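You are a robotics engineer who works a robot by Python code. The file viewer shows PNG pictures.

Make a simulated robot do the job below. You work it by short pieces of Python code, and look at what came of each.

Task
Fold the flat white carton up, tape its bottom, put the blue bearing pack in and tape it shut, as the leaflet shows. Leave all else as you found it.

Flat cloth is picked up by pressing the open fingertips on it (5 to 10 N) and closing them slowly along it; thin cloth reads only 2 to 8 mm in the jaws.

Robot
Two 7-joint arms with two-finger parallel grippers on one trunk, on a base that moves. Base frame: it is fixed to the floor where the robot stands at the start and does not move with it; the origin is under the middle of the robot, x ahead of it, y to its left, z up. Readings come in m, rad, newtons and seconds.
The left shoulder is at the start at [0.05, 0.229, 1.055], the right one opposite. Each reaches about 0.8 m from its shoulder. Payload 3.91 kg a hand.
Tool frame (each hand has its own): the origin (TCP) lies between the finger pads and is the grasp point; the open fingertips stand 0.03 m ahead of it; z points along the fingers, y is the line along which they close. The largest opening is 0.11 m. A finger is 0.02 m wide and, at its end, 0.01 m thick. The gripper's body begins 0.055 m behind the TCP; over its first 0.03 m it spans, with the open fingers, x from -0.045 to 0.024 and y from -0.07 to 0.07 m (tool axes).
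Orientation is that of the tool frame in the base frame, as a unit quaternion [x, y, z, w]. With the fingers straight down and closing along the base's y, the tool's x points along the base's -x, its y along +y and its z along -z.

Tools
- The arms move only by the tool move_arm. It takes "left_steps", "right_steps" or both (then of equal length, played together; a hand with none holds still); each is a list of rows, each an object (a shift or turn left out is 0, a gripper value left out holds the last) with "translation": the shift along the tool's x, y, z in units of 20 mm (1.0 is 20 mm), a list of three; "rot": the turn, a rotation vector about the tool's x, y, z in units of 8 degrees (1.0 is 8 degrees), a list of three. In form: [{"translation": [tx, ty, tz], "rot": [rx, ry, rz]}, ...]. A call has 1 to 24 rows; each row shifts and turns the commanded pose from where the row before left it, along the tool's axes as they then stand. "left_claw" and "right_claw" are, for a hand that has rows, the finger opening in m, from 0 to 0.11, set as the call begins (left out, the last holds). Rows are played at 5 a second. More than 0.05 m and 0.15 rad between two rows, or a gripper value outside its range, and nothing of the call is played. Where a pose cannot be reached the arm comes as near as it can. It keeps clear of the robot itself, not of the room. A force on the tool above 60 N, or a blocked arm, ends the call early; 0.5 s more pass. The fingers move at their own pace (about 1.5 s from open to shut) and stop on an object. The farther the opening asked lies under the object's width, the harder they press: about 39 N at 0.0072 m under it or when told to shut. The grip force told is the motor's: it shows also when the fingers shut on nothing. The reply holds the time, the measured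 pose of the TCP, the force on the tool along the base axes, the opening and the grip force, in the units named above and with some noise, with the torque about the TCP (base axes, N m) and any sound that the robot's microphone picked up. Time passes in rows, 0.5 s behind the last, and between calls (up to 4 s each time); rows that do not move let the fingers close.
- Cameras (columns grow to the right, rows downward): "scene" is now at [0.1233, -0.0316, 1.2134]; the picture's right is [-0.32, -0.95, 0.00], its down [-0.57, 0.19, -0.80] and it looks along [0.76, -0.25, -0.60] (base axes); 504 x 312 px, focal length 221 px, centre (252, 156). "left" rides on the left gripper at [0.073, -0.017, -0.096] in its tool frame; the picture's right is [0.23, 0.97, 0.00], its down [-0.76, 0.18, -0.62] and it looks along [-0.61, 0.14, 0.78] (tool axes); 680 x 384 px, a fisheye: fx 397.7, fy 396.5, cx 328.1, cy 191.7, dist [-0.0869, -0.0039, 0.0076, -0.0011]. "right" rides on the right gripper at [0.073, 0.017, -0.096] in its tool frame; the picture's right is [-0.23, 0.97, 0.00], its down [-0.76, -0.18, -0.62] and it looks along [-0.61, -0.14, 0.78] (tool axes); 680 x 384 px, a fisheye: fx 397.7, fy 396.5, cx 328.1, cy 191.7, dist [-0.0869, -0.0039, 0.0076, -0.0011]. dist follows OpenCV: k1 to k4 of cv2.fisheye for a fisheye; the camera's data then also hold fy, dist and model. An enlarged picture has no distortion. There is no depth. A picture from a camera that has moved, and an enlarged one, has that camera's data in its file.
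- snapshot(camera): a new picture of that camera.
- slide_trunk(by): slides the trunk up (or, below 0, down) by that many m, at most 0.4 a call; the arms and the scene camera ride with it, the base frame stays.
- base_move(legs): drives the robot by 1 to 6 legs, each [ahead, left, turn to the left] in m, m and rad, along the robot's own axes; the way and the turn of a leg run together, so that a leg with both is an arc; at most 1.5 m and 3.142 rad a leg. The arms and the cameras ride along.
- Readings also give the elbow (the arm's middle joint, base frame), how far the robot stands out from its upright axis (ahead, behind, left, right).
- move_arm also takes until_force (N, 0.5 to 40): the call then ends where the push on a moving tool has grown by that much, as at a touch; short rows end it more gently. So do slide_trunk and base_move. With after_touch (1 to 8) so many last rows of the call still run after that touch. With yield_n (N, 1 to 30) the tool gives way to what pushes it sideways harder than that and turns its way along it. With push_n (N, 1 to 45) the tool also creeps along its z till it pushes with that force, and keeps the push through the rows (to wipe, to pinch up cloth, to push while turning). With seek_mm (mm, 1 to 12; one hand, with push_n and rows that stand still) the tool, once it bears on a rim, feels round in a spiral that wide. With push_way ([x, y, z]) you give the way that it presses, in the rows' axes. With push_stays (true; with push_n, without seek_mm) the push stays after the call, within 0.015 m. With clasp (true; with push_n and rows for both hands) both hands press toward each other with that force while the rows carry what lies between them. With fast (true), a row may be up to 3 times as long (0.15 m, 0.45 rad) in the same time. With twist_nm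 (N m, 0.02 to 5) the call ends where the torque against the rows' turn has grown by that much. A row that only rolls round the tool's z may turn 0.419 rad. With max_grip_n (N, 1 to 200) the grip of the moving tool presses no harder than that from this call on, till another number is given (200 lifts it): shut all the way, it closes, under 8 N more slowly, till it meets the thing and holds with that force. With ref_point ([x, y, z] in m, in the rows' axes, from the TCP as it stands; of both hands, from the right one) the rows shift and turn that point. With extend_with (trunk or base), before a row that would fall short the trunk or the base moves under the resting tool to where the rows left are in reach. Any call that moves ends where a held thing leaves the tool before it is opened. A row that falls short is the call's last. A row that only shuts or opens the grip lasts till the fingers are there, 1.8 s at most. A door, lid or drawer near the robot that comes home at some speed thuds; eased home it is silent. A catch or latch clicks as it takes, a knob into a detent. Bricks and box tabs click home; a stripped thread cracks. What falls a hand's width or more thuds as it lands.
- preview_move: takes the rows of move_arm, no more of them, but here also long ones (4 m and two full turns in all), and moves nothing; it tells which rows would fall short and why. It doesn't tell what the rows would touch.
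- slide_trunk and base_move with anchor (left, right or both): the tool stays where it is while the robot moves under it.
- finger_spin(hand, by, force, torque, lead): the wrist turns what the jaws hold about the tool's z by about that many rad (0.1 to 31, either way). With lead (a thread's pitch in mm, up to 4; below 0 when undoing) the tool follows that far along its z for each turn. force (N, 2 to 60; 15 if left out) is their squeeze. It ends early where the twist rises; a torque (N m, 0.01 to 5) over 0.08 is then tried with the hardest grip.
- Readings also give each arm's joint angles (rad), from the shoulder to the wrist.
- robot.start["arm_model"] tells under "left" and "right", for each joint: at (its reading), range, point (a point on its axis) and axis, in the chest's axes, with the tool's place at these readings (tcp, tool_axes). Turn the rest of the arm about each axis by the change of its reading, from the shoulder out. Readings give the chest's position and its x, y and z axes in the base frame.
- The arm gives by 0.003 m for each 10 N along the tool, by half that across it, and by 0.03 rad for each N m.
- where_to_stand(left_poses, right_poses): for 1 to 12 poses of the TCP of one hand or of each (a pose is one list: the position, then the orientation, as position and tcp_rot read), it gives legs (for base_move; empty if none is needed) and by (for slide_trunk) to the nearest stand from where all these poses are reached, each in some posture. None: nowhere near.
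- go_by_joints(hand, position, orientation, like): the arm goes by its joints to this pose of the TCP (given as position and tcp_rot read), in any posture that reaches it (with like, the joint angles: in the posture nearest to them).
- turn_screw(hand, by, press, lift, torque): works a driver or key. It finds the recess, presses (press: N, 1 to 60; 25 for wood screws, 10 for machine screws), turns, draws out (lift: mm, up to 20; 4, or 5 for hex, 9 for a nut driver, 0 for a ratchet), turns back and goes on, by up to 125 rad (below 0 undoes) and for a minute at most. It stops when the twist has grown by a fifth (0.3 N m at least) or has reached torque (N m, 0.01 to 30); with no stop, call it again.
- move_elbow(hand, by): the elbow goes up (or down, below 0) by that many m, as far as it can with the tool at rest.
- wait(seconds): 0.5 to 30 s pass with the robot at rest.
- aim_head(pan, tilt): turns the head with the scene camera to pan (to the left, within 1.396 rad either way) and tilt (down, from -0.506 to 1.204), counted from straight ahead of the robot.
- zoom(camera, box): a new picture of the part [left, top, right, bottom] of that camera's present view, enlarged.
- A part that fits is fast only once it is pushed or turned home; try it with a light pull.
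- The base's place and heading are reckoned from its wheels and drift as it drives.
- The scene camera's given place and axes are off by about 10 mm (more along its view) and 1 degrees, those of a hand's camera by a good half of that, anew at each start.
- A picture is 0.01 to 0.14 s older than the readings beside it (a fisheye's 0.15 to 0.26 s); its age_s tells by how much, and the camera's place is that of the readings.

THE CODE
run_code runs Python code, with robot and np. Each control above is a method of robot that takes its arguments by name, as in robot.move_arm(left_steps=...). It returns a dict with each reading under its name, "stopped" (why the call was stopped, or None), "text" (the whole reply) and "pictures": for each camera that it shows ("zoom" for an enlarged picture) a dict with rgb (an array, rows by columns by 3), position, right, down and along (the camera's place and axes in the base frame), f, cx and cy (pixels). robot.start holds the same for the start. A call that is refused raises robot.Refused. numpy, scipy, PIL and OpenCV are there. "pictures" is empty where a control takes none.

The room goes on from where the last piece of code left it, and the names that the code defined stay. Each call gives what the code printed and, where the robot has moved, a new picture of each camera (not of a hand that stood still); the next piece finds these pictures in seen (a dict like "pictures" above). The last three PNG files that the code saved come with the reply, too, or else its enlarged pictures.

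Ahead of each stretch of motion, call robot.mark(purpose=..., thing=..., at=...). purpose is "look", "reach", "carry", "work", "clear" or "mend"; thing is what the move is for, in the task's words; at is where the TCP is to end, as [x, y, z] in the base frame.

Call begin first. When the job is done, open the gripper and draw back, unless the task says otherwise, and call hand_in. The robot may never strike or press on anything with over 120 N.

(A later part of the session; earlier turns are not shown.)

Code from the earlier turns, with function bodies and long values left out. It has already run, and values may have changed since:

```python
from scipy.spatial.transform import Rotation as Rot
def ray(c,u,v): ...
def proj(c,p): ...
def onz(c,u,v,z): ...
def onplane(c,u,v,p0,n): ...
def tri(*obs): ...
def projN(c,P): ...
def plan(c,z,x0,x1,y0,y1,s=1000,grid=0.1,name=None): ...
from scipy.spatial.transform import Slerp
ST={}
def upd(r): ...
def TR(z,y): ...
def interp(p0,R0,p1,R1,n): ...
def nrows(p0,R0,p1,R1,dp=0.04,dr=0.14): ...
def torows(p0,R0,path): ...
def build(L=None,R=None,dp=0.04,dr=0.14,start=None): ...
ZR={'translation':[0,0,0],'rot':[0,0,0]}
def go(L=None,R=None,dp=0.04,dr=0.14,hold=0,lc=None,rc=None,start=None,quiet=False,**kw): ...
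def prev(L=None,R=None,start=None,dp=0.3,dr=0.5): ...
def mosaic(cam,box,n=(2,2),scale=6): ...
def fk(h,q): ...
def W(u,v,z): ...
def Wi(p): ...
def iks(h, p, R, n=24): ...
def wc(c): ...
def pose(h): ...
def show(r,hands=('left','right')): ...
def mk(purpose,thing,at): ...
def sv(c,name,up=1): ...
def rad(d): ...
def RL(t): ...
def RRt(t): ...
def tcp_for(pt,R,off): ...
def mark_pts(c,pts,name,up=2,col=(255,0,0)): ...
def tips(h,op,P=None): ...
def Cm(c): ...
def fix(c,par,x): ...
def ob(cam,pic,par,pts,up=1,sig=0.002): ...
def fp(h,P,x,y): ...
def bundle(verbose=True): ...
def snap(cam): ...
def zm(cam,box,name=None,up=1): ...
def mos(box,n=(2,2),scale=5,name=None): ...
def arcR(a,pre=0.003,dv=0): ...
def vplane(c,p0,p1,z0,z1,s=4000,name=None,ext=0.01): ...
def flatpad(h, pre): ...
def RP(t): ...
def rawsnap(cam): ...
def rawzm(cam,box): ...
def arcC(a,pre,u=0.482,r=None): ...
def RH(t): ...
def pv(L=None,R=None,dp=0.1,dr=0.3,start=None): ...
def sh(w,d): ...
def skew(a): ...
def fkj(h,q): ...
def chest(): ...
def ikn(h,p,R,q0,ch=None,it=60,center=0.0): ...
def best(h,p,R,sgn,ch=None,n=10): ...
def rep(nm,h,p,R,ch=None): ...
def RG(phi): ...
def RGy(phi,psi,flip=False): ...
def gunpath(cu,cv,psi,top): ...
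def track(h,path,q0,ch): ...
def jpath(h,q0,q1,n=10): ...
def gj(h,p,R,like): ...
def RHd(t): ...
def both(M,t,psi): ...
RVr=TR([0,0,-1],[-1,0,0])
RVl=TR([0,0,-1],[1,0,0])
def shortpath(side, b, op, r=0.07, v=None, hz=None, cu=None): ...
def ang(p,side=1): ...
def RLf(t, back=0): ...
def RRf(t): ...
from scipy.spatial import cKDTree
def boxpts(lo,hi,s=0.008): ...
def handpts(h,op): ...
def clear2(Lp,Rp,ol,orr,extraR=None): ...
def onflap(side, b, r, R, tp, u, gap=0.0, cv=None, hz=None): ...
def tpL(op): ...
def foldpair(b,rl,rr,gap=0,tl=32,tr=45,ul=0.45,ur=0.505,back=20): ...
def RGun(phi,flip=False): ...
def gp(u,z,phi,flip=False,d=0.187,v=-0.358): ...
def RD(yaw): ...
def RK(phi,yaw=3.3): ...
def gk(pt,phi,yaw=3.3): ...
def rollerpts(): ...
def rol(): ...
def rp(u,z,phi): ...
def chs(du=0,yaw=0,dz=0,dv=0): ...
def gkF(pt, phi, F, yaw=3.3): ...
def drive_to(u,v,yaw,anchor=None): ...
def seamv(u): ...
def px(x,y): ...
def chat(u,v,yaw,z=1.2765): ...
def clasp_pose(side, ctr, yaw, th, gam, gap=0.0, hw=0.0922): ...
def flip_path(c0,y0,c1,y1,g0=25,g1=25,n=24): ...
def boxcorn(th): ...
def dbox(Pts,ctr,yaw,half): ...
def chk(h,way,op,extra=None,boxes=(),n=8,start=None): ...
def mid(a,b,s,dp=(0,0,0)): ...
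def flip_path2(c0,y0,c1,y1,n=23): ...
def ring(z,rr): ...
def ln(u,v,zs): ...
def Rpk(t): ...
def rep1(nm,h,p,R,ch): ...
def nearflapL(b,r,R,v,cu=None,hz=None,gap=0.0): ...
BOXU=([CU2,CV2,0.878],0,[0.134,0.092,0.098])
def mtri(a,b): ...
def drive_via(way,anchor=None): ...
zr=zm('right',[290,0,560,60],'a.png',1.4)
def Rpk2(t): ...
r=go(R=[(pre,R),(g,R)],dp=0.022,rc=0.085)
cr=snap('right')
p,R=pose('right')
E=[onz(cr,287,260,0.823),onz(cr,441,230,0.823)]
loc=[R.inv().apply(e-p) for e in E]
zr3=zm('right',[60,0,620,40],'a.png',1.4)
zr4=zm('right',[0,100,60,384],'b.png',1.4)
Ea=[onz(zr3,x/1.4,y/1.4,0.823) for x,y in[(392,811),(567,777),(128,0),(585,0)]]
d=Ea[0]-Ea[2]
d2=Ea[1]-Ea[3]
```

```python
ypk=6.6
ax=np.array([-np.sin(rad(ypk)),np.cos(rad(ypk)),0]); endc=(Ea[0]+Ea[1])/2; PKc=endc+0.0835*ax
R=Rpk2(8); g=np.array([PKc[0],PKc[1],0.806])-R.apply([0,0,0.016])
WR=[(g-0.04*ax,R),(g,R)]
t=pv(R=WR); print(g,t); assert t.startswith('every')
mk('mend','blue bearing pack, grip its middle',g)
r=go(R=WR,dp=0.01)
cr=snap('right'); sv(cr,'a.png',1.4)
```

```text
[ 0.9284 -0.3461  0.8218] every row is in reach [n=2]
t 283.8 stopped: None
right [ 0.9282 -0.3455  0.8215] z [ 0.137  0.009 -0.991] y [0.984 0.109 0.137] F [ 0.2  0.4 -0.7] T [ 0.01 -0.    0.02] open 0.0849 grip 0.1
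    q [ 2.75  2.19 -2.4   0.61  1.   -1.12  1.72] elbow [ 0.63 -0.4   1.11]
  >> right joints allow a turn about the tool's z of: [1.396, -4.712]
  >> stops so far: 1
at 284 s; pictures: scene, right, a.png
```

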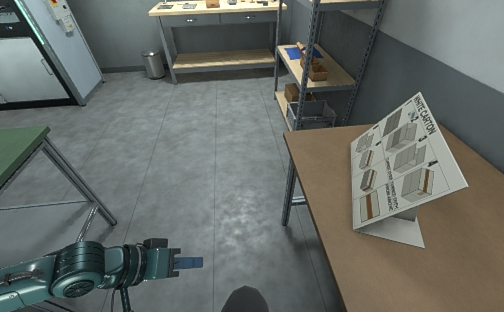

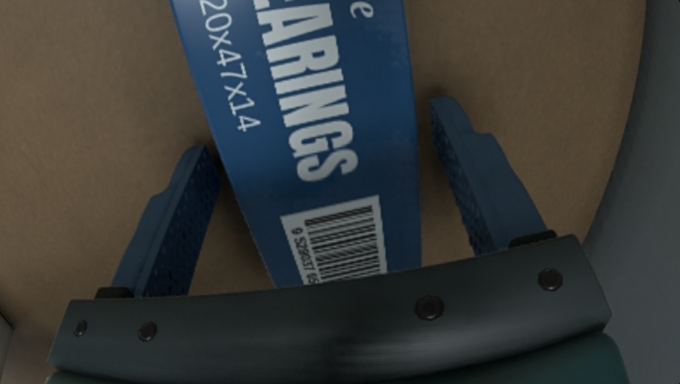

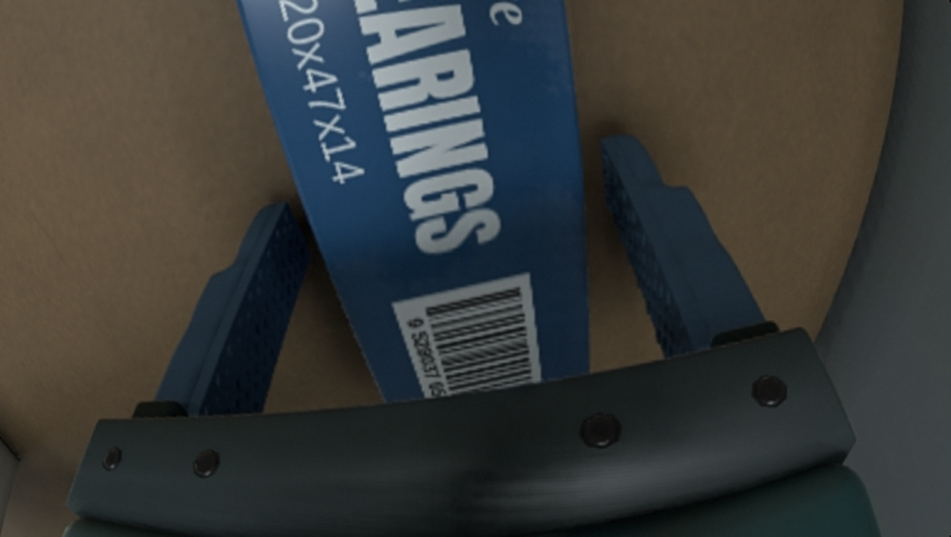

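```python
p,R=pose('right')
mk('reach','blue bearing pack',p)
r=upd(robot.move_arm(right_steps=[ZR]*3,right_claw=0.0)); show(r,('right',))
assert 0.045<r['right_opening']<0.065
up=p+[-0.012,0,0.06]
mk('carry','blue bearing pack into the carton',up)
r=go(R=[(up,R)],dp=0.01)
cr=snap('right'); p,R=pose('right')
zr3=zm('right',[60,0,620,40],'a.png',1.4)
```

```text
t 284.9 stopped: None
right [ 0.9286 -0.3444  0.824 ] z [ 0.129  0.012 -0.992] y [0.986 0.102 0.129] F [-1.   1.5  4. ] T [-0.01  0.36 -0.16] open 0.0599 grip 38.4
    q [ 2.75  2.19 -2.39  0.61  1.   -1.13  1.72] elbow [ 0.63 -0.4   1.11]
  >> right joints allow a turn about the tool's z of: [1.396, -4.712]
  >> stops so far: 1
t 286.6 stopped: None
right [ 0.9152 -0.3469  0.8779] z [ 0.148  0.001 -0.989] y [0.983 0.113 0.147] F [ 0.6 -0.7 -6.9] T [-0.14 -0.01  0.  ] open 0.0578 grip 39.1
    q [ 2.47  2.25 -2.19  0.99  1.   -1.27  1.89] elbow [ 0.61 -0.45  1.13]
  >> right joints allow a turn about the tool's z of: [1.396, -4.887]
  >> stops so far: 1
at 287 s; pictures: scene, right, a.png
```

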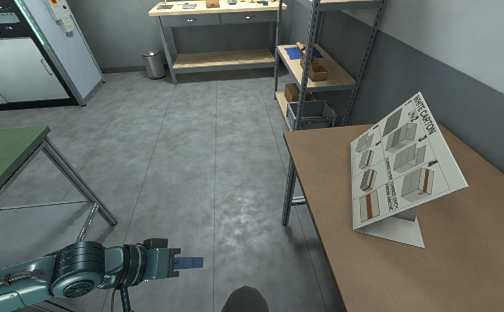

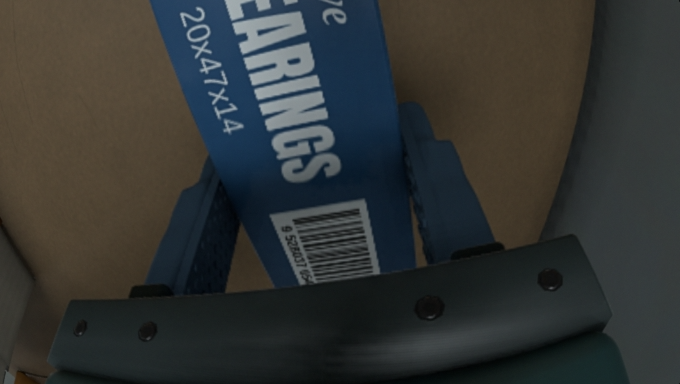

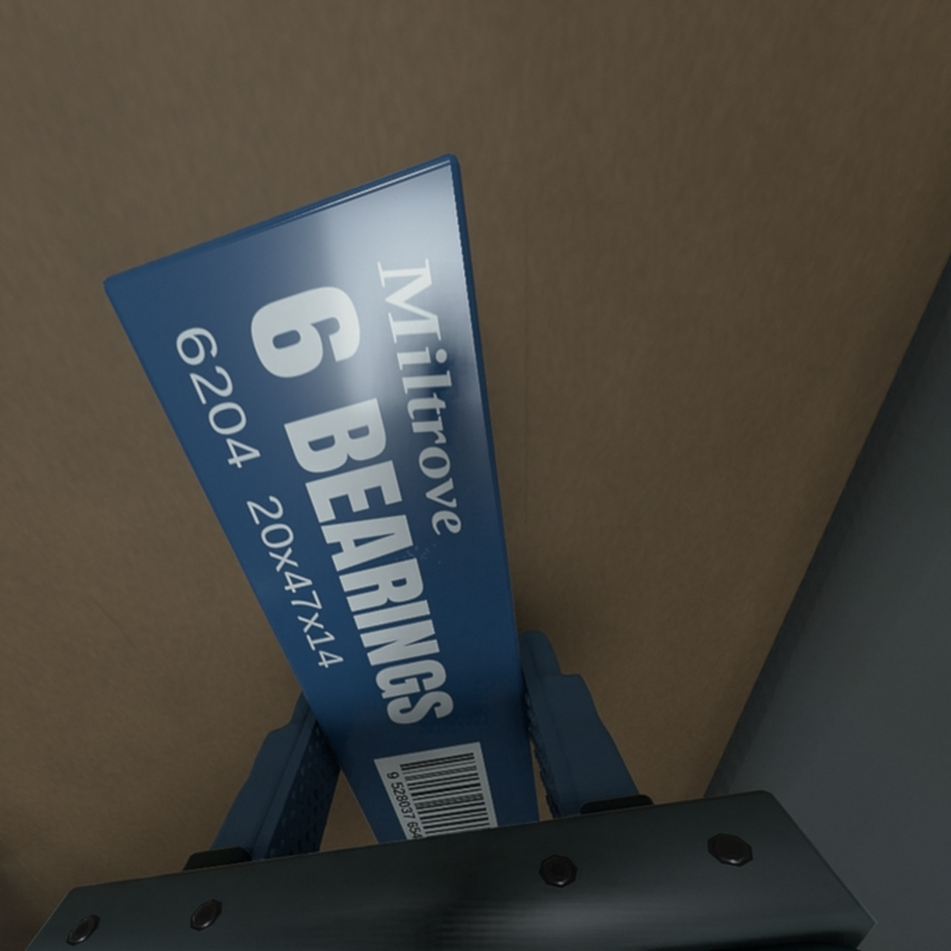

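```python
n_=R.apply([0,0,1])
for zt in(-0.004,0.0,0.004):
    Lq=[R.inv().apply(onplane(zr3,x/1.4,y/1.4,p+zt*n_,n_)-p).round(4) for x,y in[(104,283),(457,155),(381,843),(534,823)]]
    print(zt,Lq,np.linalg.norm(Lq[0]-Lq[1]).round(4))
tgt=(np.array([0.82,-0.40,0.98]),Rpk2(8))
e,m,el,qs=track('right',interp(p,R,*tgt,10),np.array(ST['right_joint angles']),chest()); print(qs.round(2)); q0=qs[-1]
for u,v,y in[(0.12,-0.35,77),(0.105,-0.35,70),(0.1,-0.35,60),(0.1,-0.35,50),(0.097,-0.345,40),(0.09,-0.345,30)]:
    e,m,el,qs=track('right',[tgt],q0,chat(u,v,y)); q0=qs[-1]; print(y,round(e,4),m.round(2),q0.round(2),el[-1].round(2))
print(pv(R=[tgt]))
```

```text
-0.004 [array([ 0.0964, -0.0265, -0.004 ]), array([ 0.0969,  0.0272, -0.004 ]), array([-0.0395, -0.0246, -0.004 ]), array([-0.0397,  0.0265, -0.004 ])] 0.0537
0.0 [array([ 0.0974, -0.0285, -0.    ]), array([0.0979, 0.0275, 0.    ]), array([-0.0444, -0.0266, -0.    ]), array([-0.0446,  0.0268, -0.    ])] 0.056
0.004 [array([ 0.0983, -0.0305,  0.004 ]), array([0.0989, 0.0277, 0.004 ]), array([-0.0493, -0.0285,  0.004 ]), array([-0.0495,  0.027 ,  0.004 ])] 0.0582
[[ 2.35  2.27 -2.17  1.09  1.06 -1.27  1.95]
 [ 2.23  2.27 -2.15  1.17  1.13 -1.25  2.  ]
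 [ 2.11  2.28 -2.13  1.24  1.21 -1.22  2.04]
 [ 1.96  2.28 -2.1   1.31  1.29 -1.17  2.09]
 [ 1.81  2.27 -2.08  1.38  1.39 -1.1   2.12]
 [ 1.63  2.26 -2.05  1.44  1.49 -1.02  2.15]
 [ 1.44  2.25 -2.02  1.5   1.61 -0.91  2.17]
 [ 1.24  2.25 -1.98  1.56  1.74 -0.8   2.16]
 [ 1.05  2.25 -1.94  1.61  1.87 -0.69  2.13]
 [ 0.92  2.27 -1.91  1.66  1.97 -0.62  2.09]]
77 0.0 [0.47] [ 0.82  2.1  -1.71  1.59  1.94 -0.68  2.15] [ 0.6  -0.52  1.37]
70 0.0 [0.63] [ 0.73  1.94 -1.48  1.52  1.86 -0.79  2.21] [ 0.59 -0.54  1.35]
60 0.0 [0.71] [ 0.68  1.69 -1.16  1.45  1.63 -1.01  2.29] [ 0.59 -0.58  1.3 ]
50 0.0 [0.71] [ 0.77  1.37 -0.95  1.35  1.37 -1.27  2.3 ] [ 0.58 -0.6   1.23]
40 0.0 [0.6] [ 0.96  1.04 -0.96  1.18  1.19 -1.41  2.21] [ 0.56 -0.59  1.19]
30 0.0 [0.59] [ 1.15  0.7  -1.07  0.89  1.12 -1.42  2.09] [ 0.54 -0.57  1.18]
every row is in reach [n=2]
at 287 s; pictures: scene
```

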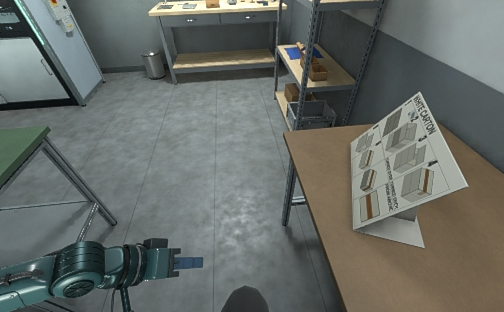

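```python
PKT=np.array([0.014,0,0.022])
drv=[(0.12,-0.35,77),(0.105,-0.35,70),(0.1,-0.35,60),(0.095,-0.35,50),(0.085,-0.345,40),(0.07,-0.34,25),(0.05,-0.335,12),(0.035,-0.335,0)]
for w,t,yw in[((0.65,-0.44,1.21),8,6.6),((0.65,-0.52,1.18),8,30),((0.65,-0.52,1.15),15,30)]:
    Rt=Rot.from_euler('z',rad(yw))*Rot.from_euler('y',-rad(t))*RVl
    tg=(np.array(w)+Rt.apply([0,0,0.19]),Rt)
    e,m,el,qs=track('right',interp(p,R,*tgt,8)+interp(*tgt,*tg,10),np.array(ST['right_joint angles']),chest()); q0=qs[-1]
    print(tg[0],round(e,4),q0.round(2),'max dq',np.abs(np.diff(qs,axis=0)).max().round(2))
    for u,v,y in drv:
        e,m,el,qs=track('right',[tg],q0,chat(u,v,y)); q0=qs[-1]; print('  ',y,round(e,4),m.round(2),q0.round(2),el[-1].round(2))
```

```text
[ 0.6763 -0.437   1.0218] 0.0001 [ 0.47  2.55 -1.98  2.22  2.17 -0.17  1.95] max dq 0.23
   77 0.0001 [0.12] [ 0.33  2.45 -1.71  2.19  2.1  -0.2   2.12] [ 0.55 -0.47  1.49]
   70 0.0 [0.18] [ 0.19  2.38 -1.43  2.15  2.04 -0.26  2.26] [ 0.54 -0.49  1.48]
   60 0.0001 [0.23] [-0.06  2.33 -1.02  2.12  1.97 -0.33  2.43] [ 0.54 -0.52  1.48]
   50 0.0001 [0.31] [-0.25  2.25 -0.59  2.04  1.86 -0.51  2.57] [ 0.53 -0.57  1.45]
   40 0.0001 [0.41] [-0.54  2.15 -0.07  1.9   1.77 -0.74  2.6 ] [ 0.52 -0.62  1.41]
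   25 0.0001 [0.14] [-1.01  2.41  0.46  1.61  1.92 -0.82  2.45] [ 0.49 -0.62  1.39]
   12 0.0835 [0.] [-1.15  2.57  0.75  1.28  2.   -0.94  2.27] [ 0.42 -0.65  1.37]
   0 0.2344 [0.] [-1.15  2.57  0.91  1.12  2.   -0.99  2.19] [ 0.34 -0.72  1.37]
[ 0.6729 -0.5068  0.9918] 0.019 [ 0.77  2.57 -2.25  2.04  2.36 -0.27  1.08] max dq 0.23
   77 0.0001 [0.09] [ 0.71  2.48 -2.05  2.04  2.16 -0.3   1.36] [ 0.52 -0.55  1.45]
   70 0.0 [0.21] [ 0.62  2.36 -1.83  2.03  2.02 -0.35  1.57] [ 0.51 -0.58  1.44]
   60 0.0 [0.35] [ 0.46  2.21 -1.48  2.04  1.85 -0.43  1.82] [ 0.51 -0.61  1.43]
   50 0.0 [0.52] [ 0.36  2.03 -1.12  1.99  1.68 -0.64  1.98] [ 0.5  -0.67  1.39]
   40 0.0 [0.64] [ 0.3   1.73 -0.75  1.88  1.52 -0.98  2.  ] [ 0.47 -0.72  1.31]
   25 0.0 [0.52] [ 0.72  1.1  -0.75  1.63  1.19 -1.49  1.85] [ 0.43 -0.72  1.17]
   12 0.0 [0.52] [ 1.09  0.72 -1.06  1.28  1.16 -1.49  1.71] [ 0.4  -0.69  1.17]
   0 0.0 [0.59] [ 1.27  0.31 -1.22  0.83  1.2  -1.41  1.52] [ 0.37 -0.64  1.19]
[ 0.6926 -0.4954  0.9665] 0.0114 [ 0.91  2.57 -2.31  2.    2.2  -0.16  1.19] max dq 0.23
   77 0.0001 [0.15] [ 0.79  2.41 -2.12  2.    2.03 -0.14  1.47] [ 0.53 -0.56  1.42]
   70 0.0 [0.3] [ 0.61  2.26 -1.88  1.99  1.93 -0.14  1.67] [ 0.54 -0.57  1.42]
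   60 0.0 [0.42] [ 0.13  2.15 -1.37  2.    1.81 -0.09  1.94] [ 0.55 -0.57  1.43]
   50 0.0 [0.47] [-0.16  2.09 -0.88  1.95  1.65 -0.23  2.14] [ 0.54 -0.61  1.41]
   40 0.0 [0.67] [-0.29  1.82 -0.35  1.84  1.49 -0.66  2.1 ] [ 0.49 -0.7   1.34]
   25 0.0001 [0.09] [-1.06  2.3   0.3   1.59  1.92 -0.5   1.9 ] [ 0.48 -0.65  1.36]
   12 0.0862 [0.] [-1.15  2.57  0.53  1.27  2.2  -0.6   1.64] [ 0.42 -0.65  1.37]
   0 0.2283 [0.] [-1.15  2.57  0.74  1.09  2.19 -0.7   1.56] [ 0.34 -0.72  1.37]
at 287 s; pictures: none, as the robot has not moved
```

```python
tgt=(np.array([0.825,-0.41,0.96]),Rpk2(8))
mk('carry','blue bearing pack into the carton',tgt[0])
r=go(R=[tgt],dp=0.01)
assert r['stopped'] is None and r['right_opening']>0.05
r=drive_via([(0.103,-0.35,70),(0.10,-0.345,30)],anchor='right'); show(r)
```

```text
t 290.3 stopped: None
right [ 0.8242 -0.4099  0.9604] z [ 0.141  0.02  -0.99 ] y [0.983 0.114 0.143] F [-0.7  0.5 -6.9] T [-0.12  0.03 -0.01] open 0.0578 grip 38.8
    q [ 2.    2.55 -1.87  1.6   1.15 -1.4   2.05] elbow [ 0.53 -0.56  1.17]
  >> right joints allow a turn about the tool's z of: [0.873, -5.061]
  >> stops so far: 1
chest [ 0.1    -0.3455  1.2744] 31.5
t 298.7 stopped: None
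left [ 0.3068 -0.0677  0.9305] z [ 0.566 -0.435 -0.7  ] y [-0.196  0.753 -0.628] F [-1.   0.2 -0.4] T [ 0.03 -0.01  0.  ] open 0.0008 grip 0.1
    q [ 0.72  1.16 -1.46  2.22  0.96 -0.46  0.96] elbow [-0.04  0.16  1.17]
right [ 0.8258 -0.3905  0.9604] z [ 0.131  0.023 -0.991] y [0.981 0.144 0.133] F [-0.5 -0.3 -7.1] T [-0.09  0.02 -0.03] open 0.0578 grip 38.6
    q [ 1.65  0.67 -2.33  0.9   2.04 -0.96  2.08] elbow [ 0.57 -0.54  1.28]
  >> stops so far: 1
at 299 s; pictures: scene, right, left
```

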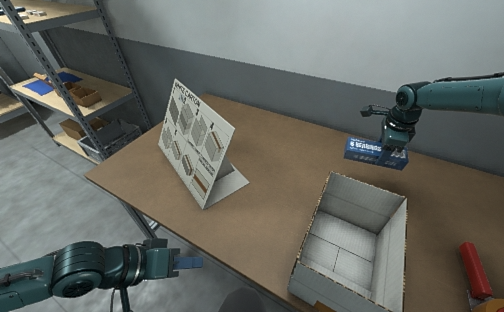

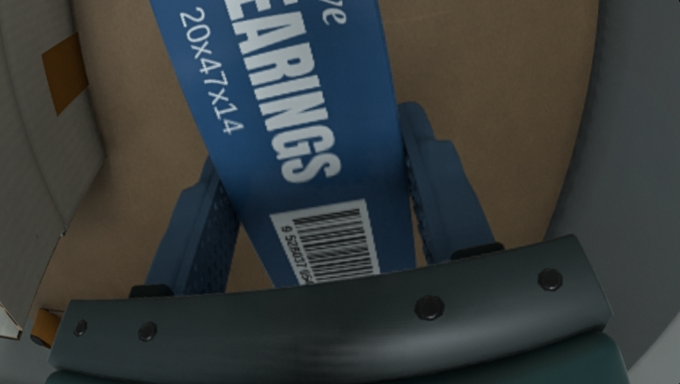

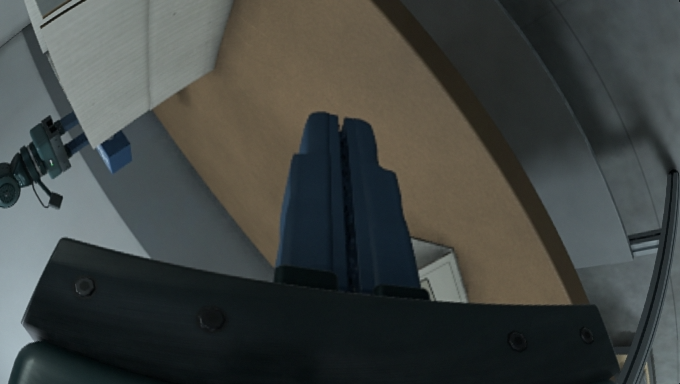

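```python
packpts=boxpts([-0.07,-0.028,0],[0.098,0.028,0.045])
over=(np.array([0.545,-0.36,1.04]),RD(0))
WR=[(np.array([0.765,-0.385,1.035]),Slerp([0,1],Rot.concatenate([pose('right')[1],over[1]]))(0.2)),over]
chk('right',WR,0.058,packpts,[BOXU]); t=pv(R=WR); print(t); assert t.startswith('every')
mk('carry','blue bearing pack into the carton',over[0])
r=go(R=WR,dp=0.022,dr=0.12)
assert r['stopped'] is None and r['right_opening']>0.05
r=drive_to(0.03,-0.34,0,anchor='right'); show(r)
zc=zm('scene',[170,130,360,292],'a.png',2)
```

```text
right [0.044 0.141 0.679]
right [0.011 0.206 0.445]
every row is in reach [n=5]
t 302.3 stopped: None
right [ 0.5454 -0.3592  1.0389] z [ 0.002  0.002 -1.   ] y [-0.003  1.     0.002] F [ 0.2  0.4 -6.7] T [-0.03 -0.1   0.  ] open 0.0578 grip 39.4
    q [ 1.91  1.03 -2.12  2.15  1.58 -1.26  1.62] elbow [ 0.54 -0.65  1.32]
  >> right joints allow a turn about the tool's z of: [1.222, -4.538]
  >> stops so far: 1
chest [ 0.0316 -0.34    1.2749] 0.5
t 307.2 stopped: None
left [ 0.352  -0.2101  0.9309] z [ 0.259 -0.665 -0.701] y [ 0.222  0.747 -0.627] F [-0.1  0.5  0. ] T [ 0.01  0.01 -0.01] open 0.0008 grip 0.1
    q [ 0.72  1.16 -1.46  2.22  0.96 -0.46  0.96] elbow [0.17 0.16 1.17]
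right [ 0.5453 -0.3546  1.0393] z [ 0.002  0.002 -1.   ] y [-0.005  1.     0.002] F [ 0.4  0.2 -6.6] T [-0.01 -0.1   0.02] open 0.0578 grip 38.8
    q [ 1.69  0.18 -1.9   1.29  1.77 -1.3   1.07] elbow [ 0.39 -0.6   1.3 ]
  >> stops so far: 1
at 307 s; pictures: scene, right, left, a.png
```

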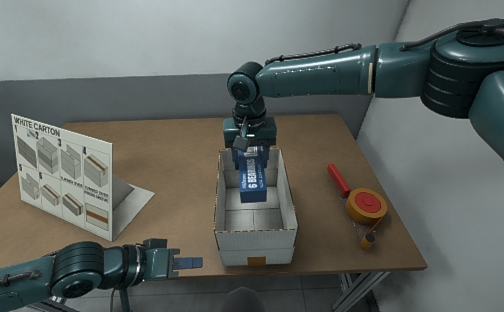

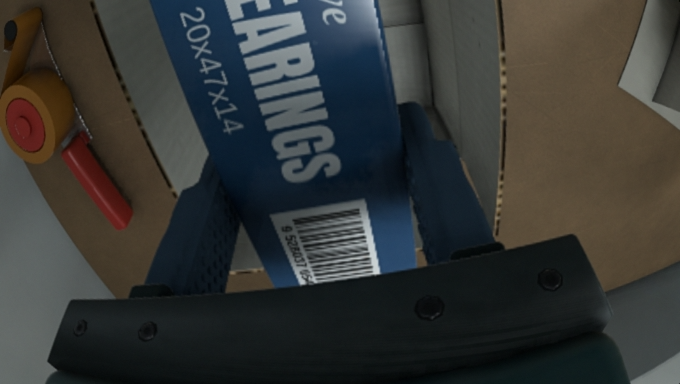

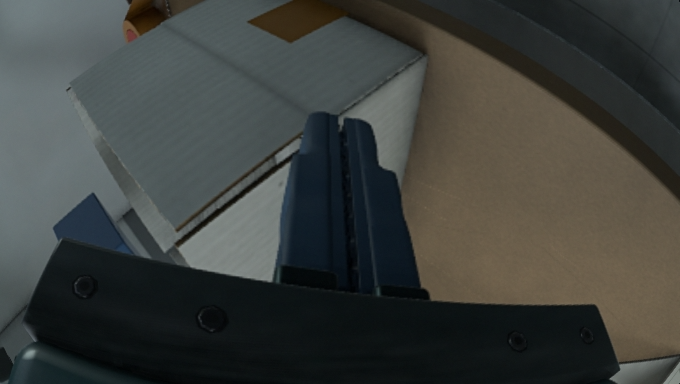

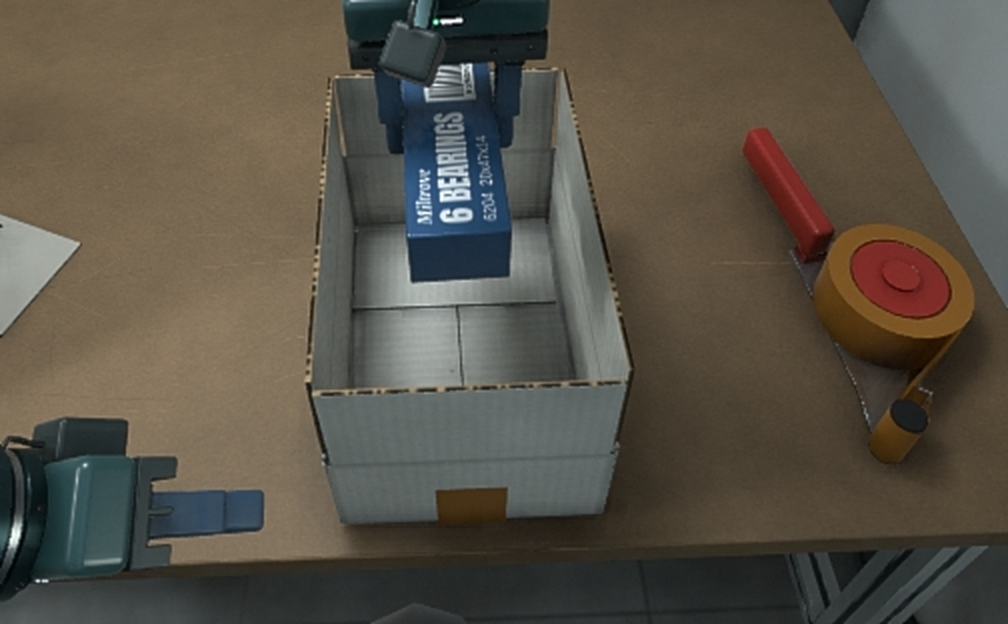

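```python
T=np.array([onz(zc,x/2,y/2,0.975) for x,y in[(308,381),(631,369),(330,79),(565,70)]]); print('long flap tips',T.round(4),T.mean(0))
S=np.array([onz(zc,x/2,y/2,0.968) for x,y in[(313,393),(626,383),(334,77),(557,69)]]); print('short tips',S.round(4),S.mean(0))
Hh=np.array([onz(zc,x/2,y/2,0.8845) for x,y in[(323,457),(618,447)]]+[onz(zc,x/2,y/2,0.88) for x,y in[(345,157),(552,149)]]); print('hinge',Hh.round(4))
print('bottom',onz(zc,342/2,523/2,0.782),onz(zc,604/2,514/2,0.782))
cr=snap('right'); print('right cam flap edges',[onz(cr,x,y,0.975).round(4) for x,y in[(503,20),(502,200),(101,10),(172,192)]],onz(cr,245,271,0.968))
print('gun handle end',onz(zc,757/2,133/2,0.828),'roll',onz(zc,901/2,273/2,0.84),'roller',onz(zc,909/2,415/2,0.835))
```

```text
long flap tips [[ 0.4    -0.2659  0.975 ]
 [ 0.3953 -0.4441  0.975 ]
 [ 0.6493 -0.2666  0.975 ]
 [ 0.6466 -0.4468  0.975 ]] [ 0.5228 -0.3559  0.975 ]
short tips [[ 0.3964 -0.268   0.968 ]
 [ 0.3909 -0.4413  0.968 ]
 [ 0.6593 -0.2685  0.968 ]
 [ 0.6561 -0.4425  0.968 ]] [ 0.5257 -0.3551  0.968 ]
hinge [[ 0.3981 -0.2637  0.8845]
 [ 0.3924 -0.4474  0.8845]
 [ 0.6564 -0.2685  0.88  ]
 [ 0.6533 -0.4442  0.88  ]]
bottom [ 0.3968 -0.2652  0.782 ] [ 0.3909 -0.4498  0.782 ]
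right cam flap edges [array([ 0.5165, -0.2674,  0.975 ]), array([ 0.6208, -0.2664,  0.975 ]), array([ 0.4687, -0.4416,  0.975 ]), array([ 0.5772, -0.4457,  0.975 ])] [ 0.6548 -0.4309  0.968 ]
gun handle end [ 0.7089 -0.6517  0.828 ] roll [ 0.5367 -0.7092  0.84  ] roller [ 0.4236 -0.6655  0.835 ]
at 307 s; pictures: none, as the robot has not moved
```

```python
CU2,CV2=0.525,-0.356
BOXU=([CU2,CV2,0.878],0,[0.134,0.092,0.098])
Rp=RD(-0.3); pp=np.array([CU2+0.014,CV2,0.831])
mk('carry','blue bearing pack into the carton',pp)
r=go(R=[(pp+[0,0,0.17],Rp),(pp+[0,0,0.02],Rp)],dp=0.025)
assert r['stopped'] is None and abs(r['right_ft_force'][2]+6.7)<2.5
r=go(R=[(pp+[0,0,-0.006],Rp)],dp=0.004,until_force=7)
```

```text
t 309.3 stopped: None
right [ 0.5397 -0.3542  0.8496] z [-0.002  0.    -1.   ] y [0.001 1.    0.   ] F [-0.1 -1.1 -6.3] T [-0.   -0.13  0.01] open 0.0578 grip 39.2
    q [ 1.32  0.05 -2.03  0.99  1.62 -1.04  0.99] elbow [ 0.38 -0.56  1.19]
  >> right joints allow a turn about the tool's z of: [1.92, -4.014]
  >> stops so far: 1
t 311.3 stopped: stopped in row 7 (right hand): the force on the tool changed by as much as was asked; the commanded pose now lies on the row's line, as far along as the tool got
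right [ 0.539  -0.3582  0.8316] z [ 0.002 -0.    -1.   ] y [ 0.013  1.    -0.   ] F [-1.4  0.4 -4.5] T [-0.05 -0.1   0.03] open 0.0578 grip 39.1
    q [ 1.28  0.03 -2.03  0.93  1.6  -1.02  0.98] elbow [ 0.38 -0.56  1.18]
  >> right joints allow a turn about the tool's z of: [1.92, -3.84]
  >> stops so far: 1
  >> stopped in row 7 (right hand): the force on the tool changed by as much as was asked; the commanded pose now lies on the row's line, as far along as the tool got
at 311 s; pictures: scene, right
```

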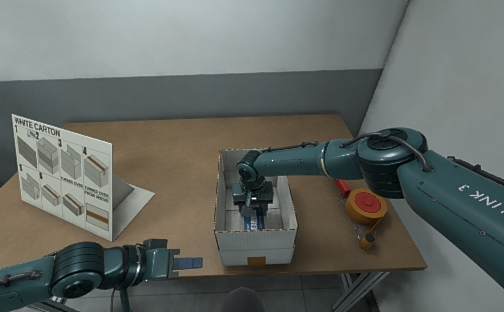

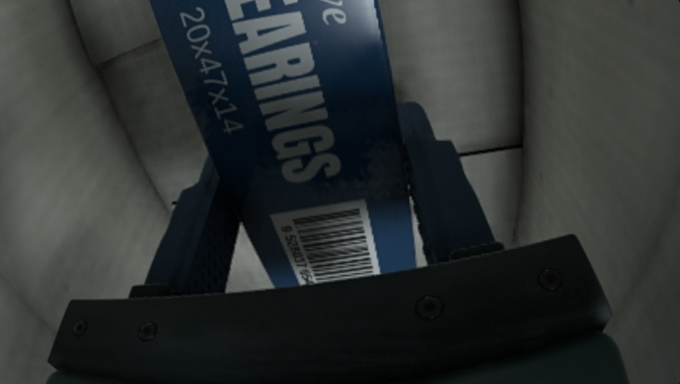

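```python
p,R=pose('right')
up=np.array([p[0],CV2,1.015])
mk('clear','blue bearing pack',up)
r=upd(robot.move_arm(right_steps=[ZR]*3+torows(p,R,interp(p,R,up,Rp,7)),right_claw=0.08)); show(r,('right',))
zc=zm('scene',[170,130,360,292],'a.png',2)
zr3=zm('right',[60,0,620,200],'b.png',1.4)
```

```text
t 314.3 stopped: None
right [ 0.5398 -0.3544  1.0151] z [ 0.004  0.002 -1.   ] y [0.003 1.    0.002] F [-0.  -0.1  0. ] T [-0.05  0.01  0.  ] open 0.0799 grip 0.1
    q [ 1.64  0.19 -1.9   1.32  1.72 -1.28  1.11] elbow [ 0.39 -0.61  1.29]
  >> right joints allow a turn about the tool's z of: [1.92, -4.014]
  >> stops so far: 1
at 314 s; pictures: scene, right, a.png, b.png
```

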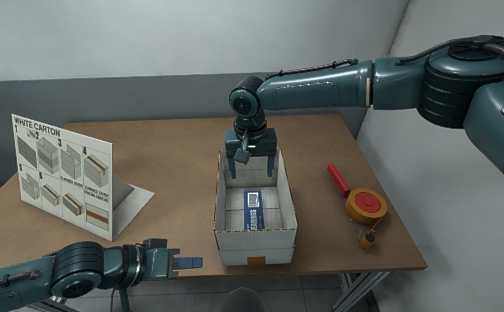

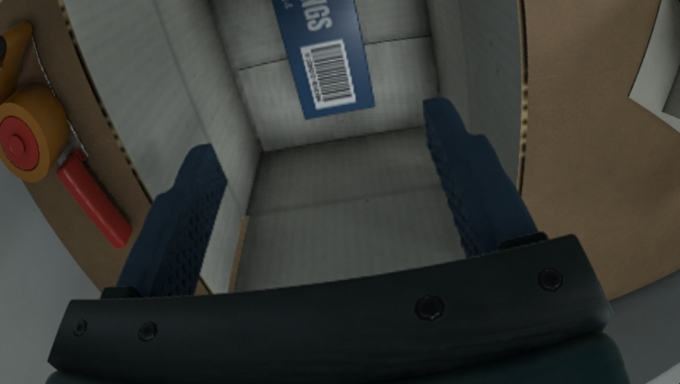

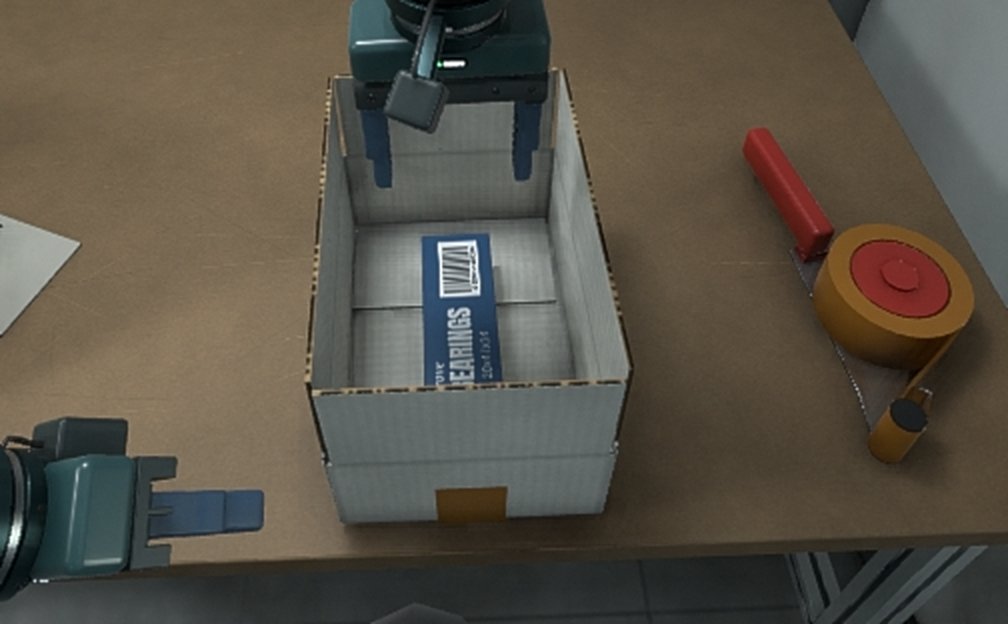

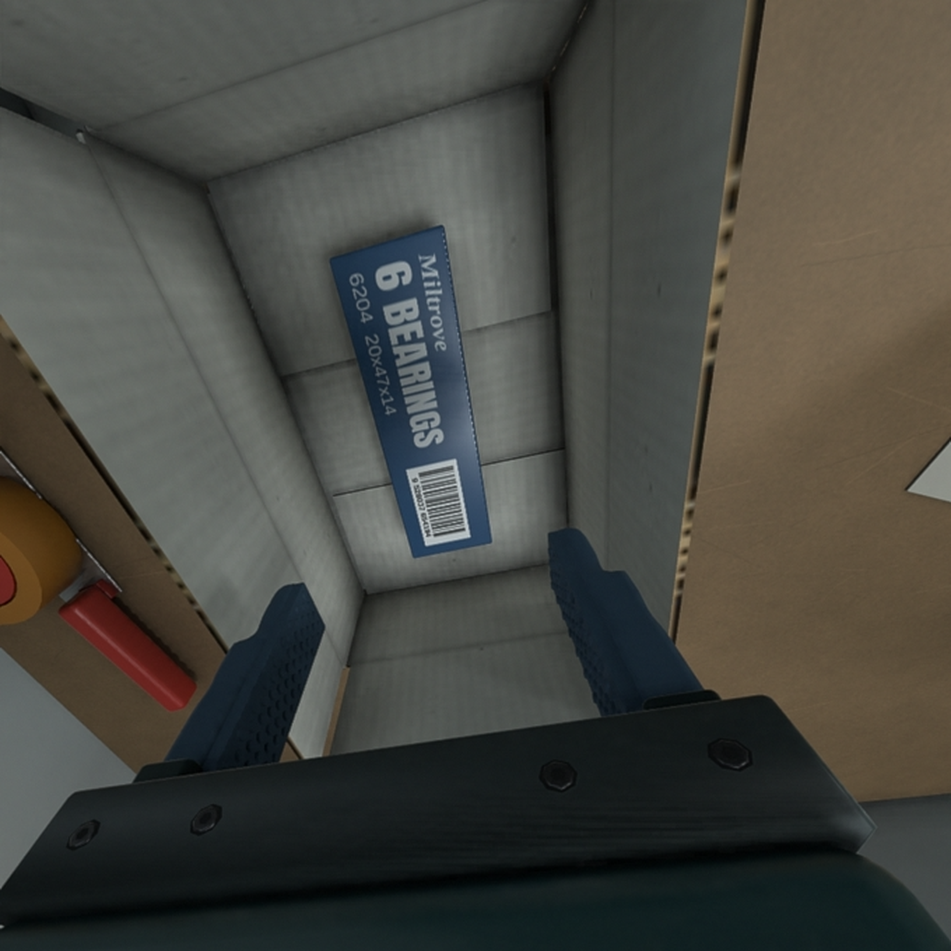

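```python
print('pack',np.round([onz(zr3,x/1.4,y/1.4,0.829) for x,y in[(331,259),(443,226),(491,544),(414,558)]],4))
print('hinges',np.round([onz(zr3,x/1.4,y/1.4,0.88) for x,y in[(85,135),(350,665)]],4))
HZ2,LZ2=0.880,0.8845
def longpts(side,b):
    b=rad(b); return np.array([[u,CV2+side*(0.0885-r*np.sin(b)),LZ2+r*np.cos(b)] for u in np.arange(CU2-0.13,CU2+0.131,0.005) for r in np.linspace(0,0.0905,19)])
def shortpts(side,b):
    b=rad(b); return np.array([[CU2+side*(0.1305-r*np.sin(b)),v,HZ2+r*np.cos(b)] for v in np.arange(CV2-0.087,CV2+0.088,0.005) for r in np.linspace(0,0.088,19)])
def dmin(h,pz,op,pts): return cKDTree(pz[0]+pz[1].apply(handpts(h,op))).query(pts)[0].min()
VR=CV2-0.032
def farR(b,r=0.075,gap=0.0): return (shortpath(1,min(b,90),0.11,r,VR,HZ2,CU2)+[gap,0,-r*np.sin(rad(max(0,b-90)))],RVr)
Rn=Rot.from_euler('z',rad(-12))*RHd(32)
def nearL(b,r=0.048,gap=0.0): return (nearflapL(b,r,Rn,CV2+0.002,CU2,HZ2,gap),Rn)
sched=[(0,0),(20,8),(40,18),(60,30),(80,42),(96,55),(98,70),(98,83),(98,94)]
for bn,bf in sched:
    rn=np.interp(bn,[0,96],[0.062,0.046]); Lp=nearL(bn,rn); Rp_=farR(bf)
    print(bn,bf,Lp[0].round(3),Rp_[0].round(3),'LR %.3f'%clear2(Lp,Rp_,0.0,0.11),'L-long %.3f'%dmin('left',Lp,0,np.vstack([longpts(1,0),longpts(-1,0)])),'R-long %.3f'%dmin('right',Rp_,0.11,np.vstack([longpts(1,0),longpts(-1,0)])),'R-near %.3f'%dmin('right',Rp_,0.11,shortpts(-1,bn)),'L-hinge %.3f'%dmin('left',Lp,0,shortpts(-1,0)[::19]))
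hold=farR(94)
for tl,bk,u,op in[(45,15,0.44,0.036),(45,20,0.43,0.036),(50,20,0.43,0.036),(40,20,0.42,0.036)]:
    Rl=RLf(tl,bk)
    print(tl,bk,u,[(b,round(clear2((onflap(1,b,0.068,Rl,tpL(op),u,0,CV2,LZ2),Rl),hold,op,0.11),3)) for b in(0,40,55,65,75,85)])
print([round(dmin('right',hold,0.11,longpts(1,b)),3) for b in(0,10,20,30,45,60,90)])
```

```text
pack [[ 0.4407 -0.3852  0.829 ]
 [ 0.4412 -0.3296  0.829 ]
 [ 0.6075 -0.3314  0.829 ]
 [ 0.6064 -0.3868  0.829 ]]
hinges [[ 0.395  -0.4487  0.88  ]
 [ 0.6523 -0.4432  0.88  ]]
0 0 [ 0.361 -0.349  0.958] [ 0.603 -0.388  0.984] LR 0.146 L-long 0.062 R-long 0.046 R-near 0.137 L-hinge 0.055
20 8 [ 0.384 -0.349  0.953] [ 0.593 -0.388  0.984] LR 0.114 L-long 0.040 R-long 0.046 R-near 0.098 L-hinge 0.049
40 18 [ 0.401 -0.349  0.942] [ 0.58  -0.388  0.982] LR 0.090 L-long 0.020 R-long 0.046 R-near 0.064 L-hinge 0.045
60 30 [ 0.411 -0.349  0.929] [ 0.566 -0.388  0.976] LR 0.069 L-long 0.007 R-long 0.046 R-near 0.038 L-hinge 0.038
80 42 [ 0.416 -0.349  0.914] [ 0.553 -0.388  0.967] LR 0.056 L-long 0.005 R-long 0.046 R-near 0.043 L-hinge 0.028
96 55 [ 0.417 -0.349  0.902] [ 0.541 -0.388  0.955] LR 0.047 L-long 0.005 R-long 0.046 R-near 0.054 L-hinge 0.018
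98 70 [ 0.417 -0.349  0.901] [ 0.531 -0.388  0.938] LR 0.030 L-long 0.005 R-long 0.037 R-near 0.038 L-hinge 0.017
98 83 [ 0.417 -0.349  0.901] [ 0.526 -0.388  0.922] LR 0.022 L-long 0.005 R-long 0.032 R-near 0.022 L-hinge 0.017
98 94 [ 0.417 -0.349  0.901] [ 0.526 -0.388  0.907] LR 0.018 L-long 0.005 R-long 0.017 R-near 0.007 L-hinge 0.017
45 15 0.44 [(0, np.float64(0.049)), (40, np.float64(0.015)), (55, np.float64(0.015)), (65, np.float64(0.017)), (75, np.float64(0.009)), (85, np.float64(0.006))]
45 20 0.43 [(0, np.float64(0.054)), (40, np.float64(0.026)), (55, np.float64(0.026)), (65, np.float64(0.029)), (75, np.float64(0.026)), (85, np.float64(0.025))]
50 20 0.43 [(0, np.float64(0.057)), (40, np.float64(0.028)), (55, np.float64(0.027)), (65, np.float64(0.03)), (75, np.float64(0.03)), (85, np.float64(0.029))]
40 20 0.42 [(0, np.float64(0.057)), (40, np.float64(0.035)), (55, np.float64(0.036)), (65, np.float64(0.034)), (75, np.float64(0.033)), (85, np.float64(0.032))]
[np.float64(0.049), np.float64(0.035), np.float64(0.027), np.float64(0.029), np.float64(0.018), np.float64(0.031), np.float64(0.02)]
at 314 s; pictures: none, as the robot has not moved
```

```python
Rn=Rot.from_euler('z',rad(-10))*RHd(30)
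def nearL(b,r=0.048,gap=0.0): return (nearflapL(b,r,Rn,CV2-0.001,CU2,HZ2,gap),Rn)
ALLF=np.vstack([longpts(1,0),longpts(-1,0),shortpts(1,0),shortpts(-1,0)])
sL_=nearL(0,0.062,0.012); sR_=farR(0,0.075,0.011)
WL=[mid(pose('left'),sL_,0.7,(-0.012,0,0)),sL_]; WR=[(sR_[0]+[0,0,0.034],RVr),sR_]
for h,way,op in(('left',WL,0.0),('right',WR,0.11)):
    cur=pose(h)
    for w in way:
        print(h,[round(dmin(h,z,op,ALLF),3) for z in interp(*cur,*w,6)]); cur=w
SL=[nearL(bn,np.interp(bn,[0,96],[0.062,0.047])) for bn,bf in sched]; SR=[farR(bf) for bn,bf in sched]
print([round(dmin('left',z,0,longpts(1,0)),3) for z in SL],[round(clear2(a,b,0,0.11),3) for a,b in zip(SL,SR)],dmin('left',SL[-1],0,shortpts(-1,0)[::19]))
print(pv(L=WL+SL[::2],R=WR+SR[::2]))
```

```text
left [np.float64(0.033), np.float64(0.028), np.float64(0.025), np.float64(0.025), np.float64(0.026), np.float64(0.028)]
left [np.float64(0.025), np.float64(0.023), np.float64(0.021), np.float64(0.019), np.float64(0.016), np.float64(0.015)]
right [np.float64(0.023), np.float64(0.022), np.float64(0.024), np.float64(0.021), np.float64(0.02), np.float64(0.025)]
right [np.float64(0.021), np.float64(0.017), np.float64(0.015), np.float64(0.014), np.float64(0.014), np.float64(0.014)]
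[np.float64(0.066), np.float64(0.043), np.float64(0.024), np.float64(0.012), np.float64(0.01), np.float64(0.01), np.float64(0.01), np.float64(0.01), np.float64(0.01)] [np.float64(0.145), np.float64(0.114), np.float64(0.089), np.float64(0.068), np.float64(0.054), np.float64(0.045), np.float64(0.028), np.float64(0.02), np.float64(0.015)] 0.016131515315306415
every row is in reach [n=12]
at 314 s; pictures: scene
```

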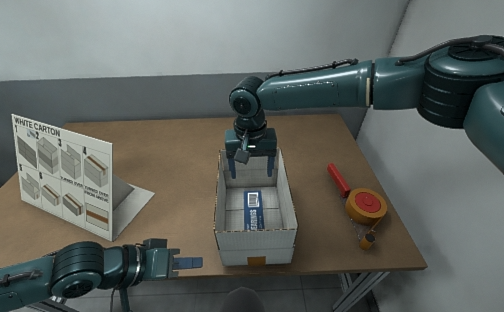

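```python
mk('reach','top short flaps of the carton',sR_[0])
r=go(L=WL,R=WR,rc=0.11,dp=0.02,dr=0.12)
zc=zm('scene',[170,130,360,292],'a.png',2)
```

```text
t 318.1 stopped: None
left [ 0.3472 -0.3523  0.9556] z [ 0.854 -0.153 -0.498] y [0.179 0.984 0.004] F [ 0.9 -0.7 -0.4] T [-0.02 -0.02 -0.02] open 0.0008 grip 0.1
    q [ 0.37  0.33 -1.51  2.14 -0.63 -1.57  1.28] elbow [ 0.19 -0.03  1.  ]
right [ 0.6131 -0.389   0.9834] z [-0.007  0.002 -1.   ] y [-1.    -0.001  0.007] F [ 0.8  0.4 -0.7] T [-0.05 -0.04  0.  ] open 0.1099 grip 0.1
    q [ 1.5   0.1  -1.84  0.87  1.7  -1.32 -0.8 ] elbow [ 0.39 -0.58  1.25]
  >> left joints allow a turn about the tool's z of: [5.76, -0.524]
  >> right joints allow a turn about the tool's z of: [3.84, -2.094]
  >> stops so far: 1
at 318 s; pictures: scene, right, left, a.png
```

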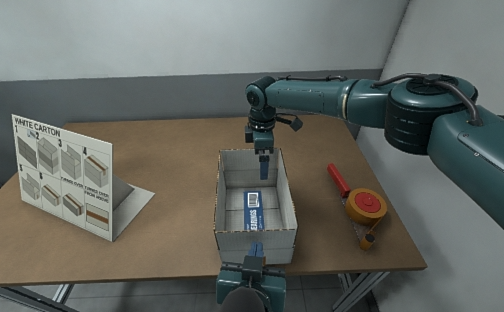

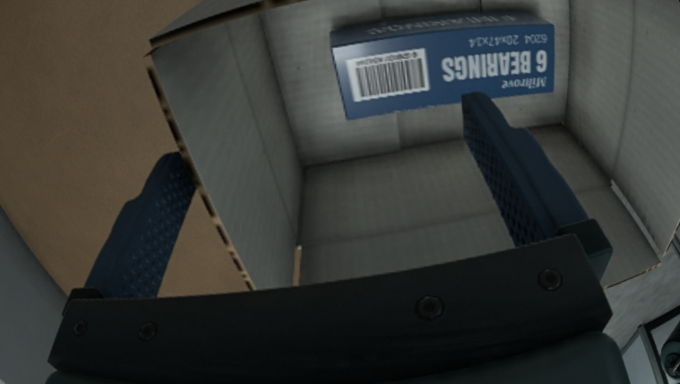

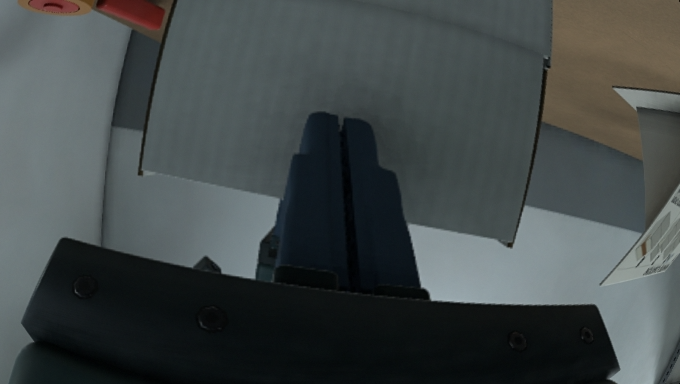

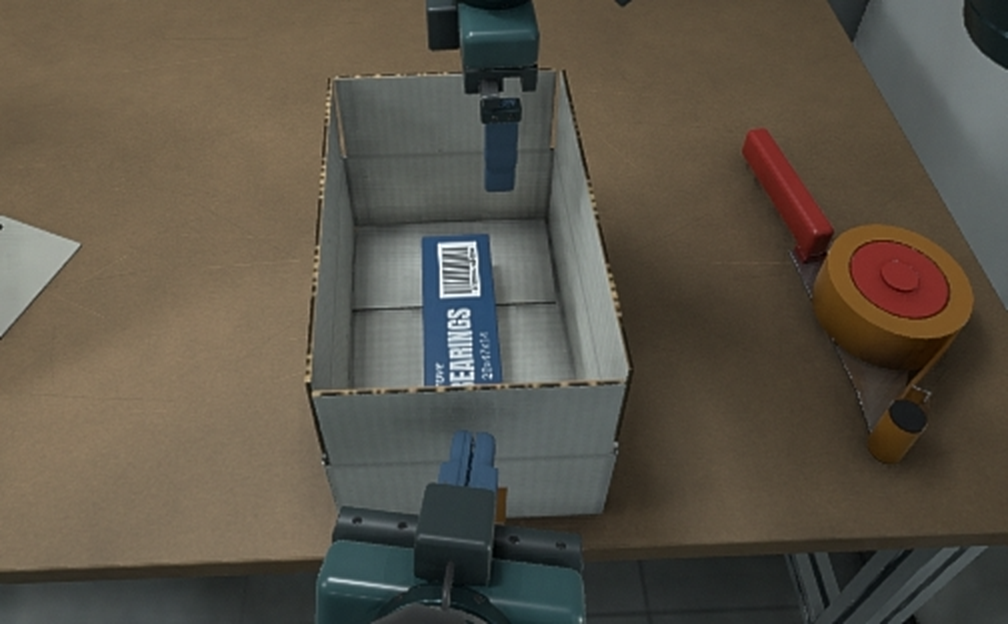

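```python
mk('work','fold the top short flaps in',SR[-1][0])
r=go(L=SL[:6],R=SR[:6],dp=0.012,start={'left':sL_,'right':sR_})
fl=np.linalg.norm(r['left_ft_force']); fr=np.linalg.norm(r['right_ft_force'])
if r['stopped'] is None and fl<12 and fr<9:
    r=go(L=SL[6:],R=SR[6:],dp=0.012,start={'left':SL[5],'right':SR[5]})
zc=zm('scene',[170,130,360,292],'a.png',2)
```

```text
t 320.7 stopped: None
left [ 0.4172 -0.3525  0.9033] z [ 0.856 -0.153 -0.494] y [0.177 0.984 0.   ] F [ 0.8 -0.2  5.6] T [-0.05 -0.1   0.02] open 0.0008 grip 0.1
    q [ 0.44  0.33 -1.44  1.88 -0.55 -1.32  1.38] elbow [ 0.21 -0.02  1.  ]
right [ 0.5403 -0.389   0.9561] z [ 0.006  0.002 -1.   ] y [-1.     0.001 -0.006] F [3.7 0.5 1.9] T [ 0.04 -0.21 -0.04] open 0.1101 grip 0.8
    q [ 1.51  0.26 -1.91  1.31  1.6  -1.21 -0.5 ] elbow [ 0.39 -0.62  1.25]
  >> left joints allow a turn about the tool's z of: [5.585, -1.396]
  >> right joints allow a turn about the tool's z of: [3.491, -2.443]
  >> stops so far: 1
t 322.3 stopped: None
left [ 0.4172 -0.3525  0.9009] z [ 0.856 -0.153 -0.494] y [0.177 0.984 0.   ] F [-0.5  0.2  5. ] T [-0.04 -0.12  0.01] open 0.0008 grip 0.1
    q [ 0.43  0.33 -1.44  1.88 -0.55 -1.32  1.39] elbow [ 0.21 -0.03  1.  ]
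right [ 0.5245 -0.3887  0.908 ] z [-0.001  0.002 -1.   ] y [-1.     0.001  0.001] F [0.1 0.5 3.8] T [-0.03 -0.21  0.  ] open 0.11 grip 0.2
    q [ 1.42  0.25 -1.94  1.31  1.53 -1.14 -0.46] elbow [ 0.38 -0.62  1.22]
  >> left joints allow a turn about the tool's z of: [5.585, -1.396]
  >> right joints allow a turn about the tool's z of: [3.491, -2.443]
  >> stops so far: 1
at 322 s; pictures: scene, right, left, a.png
```

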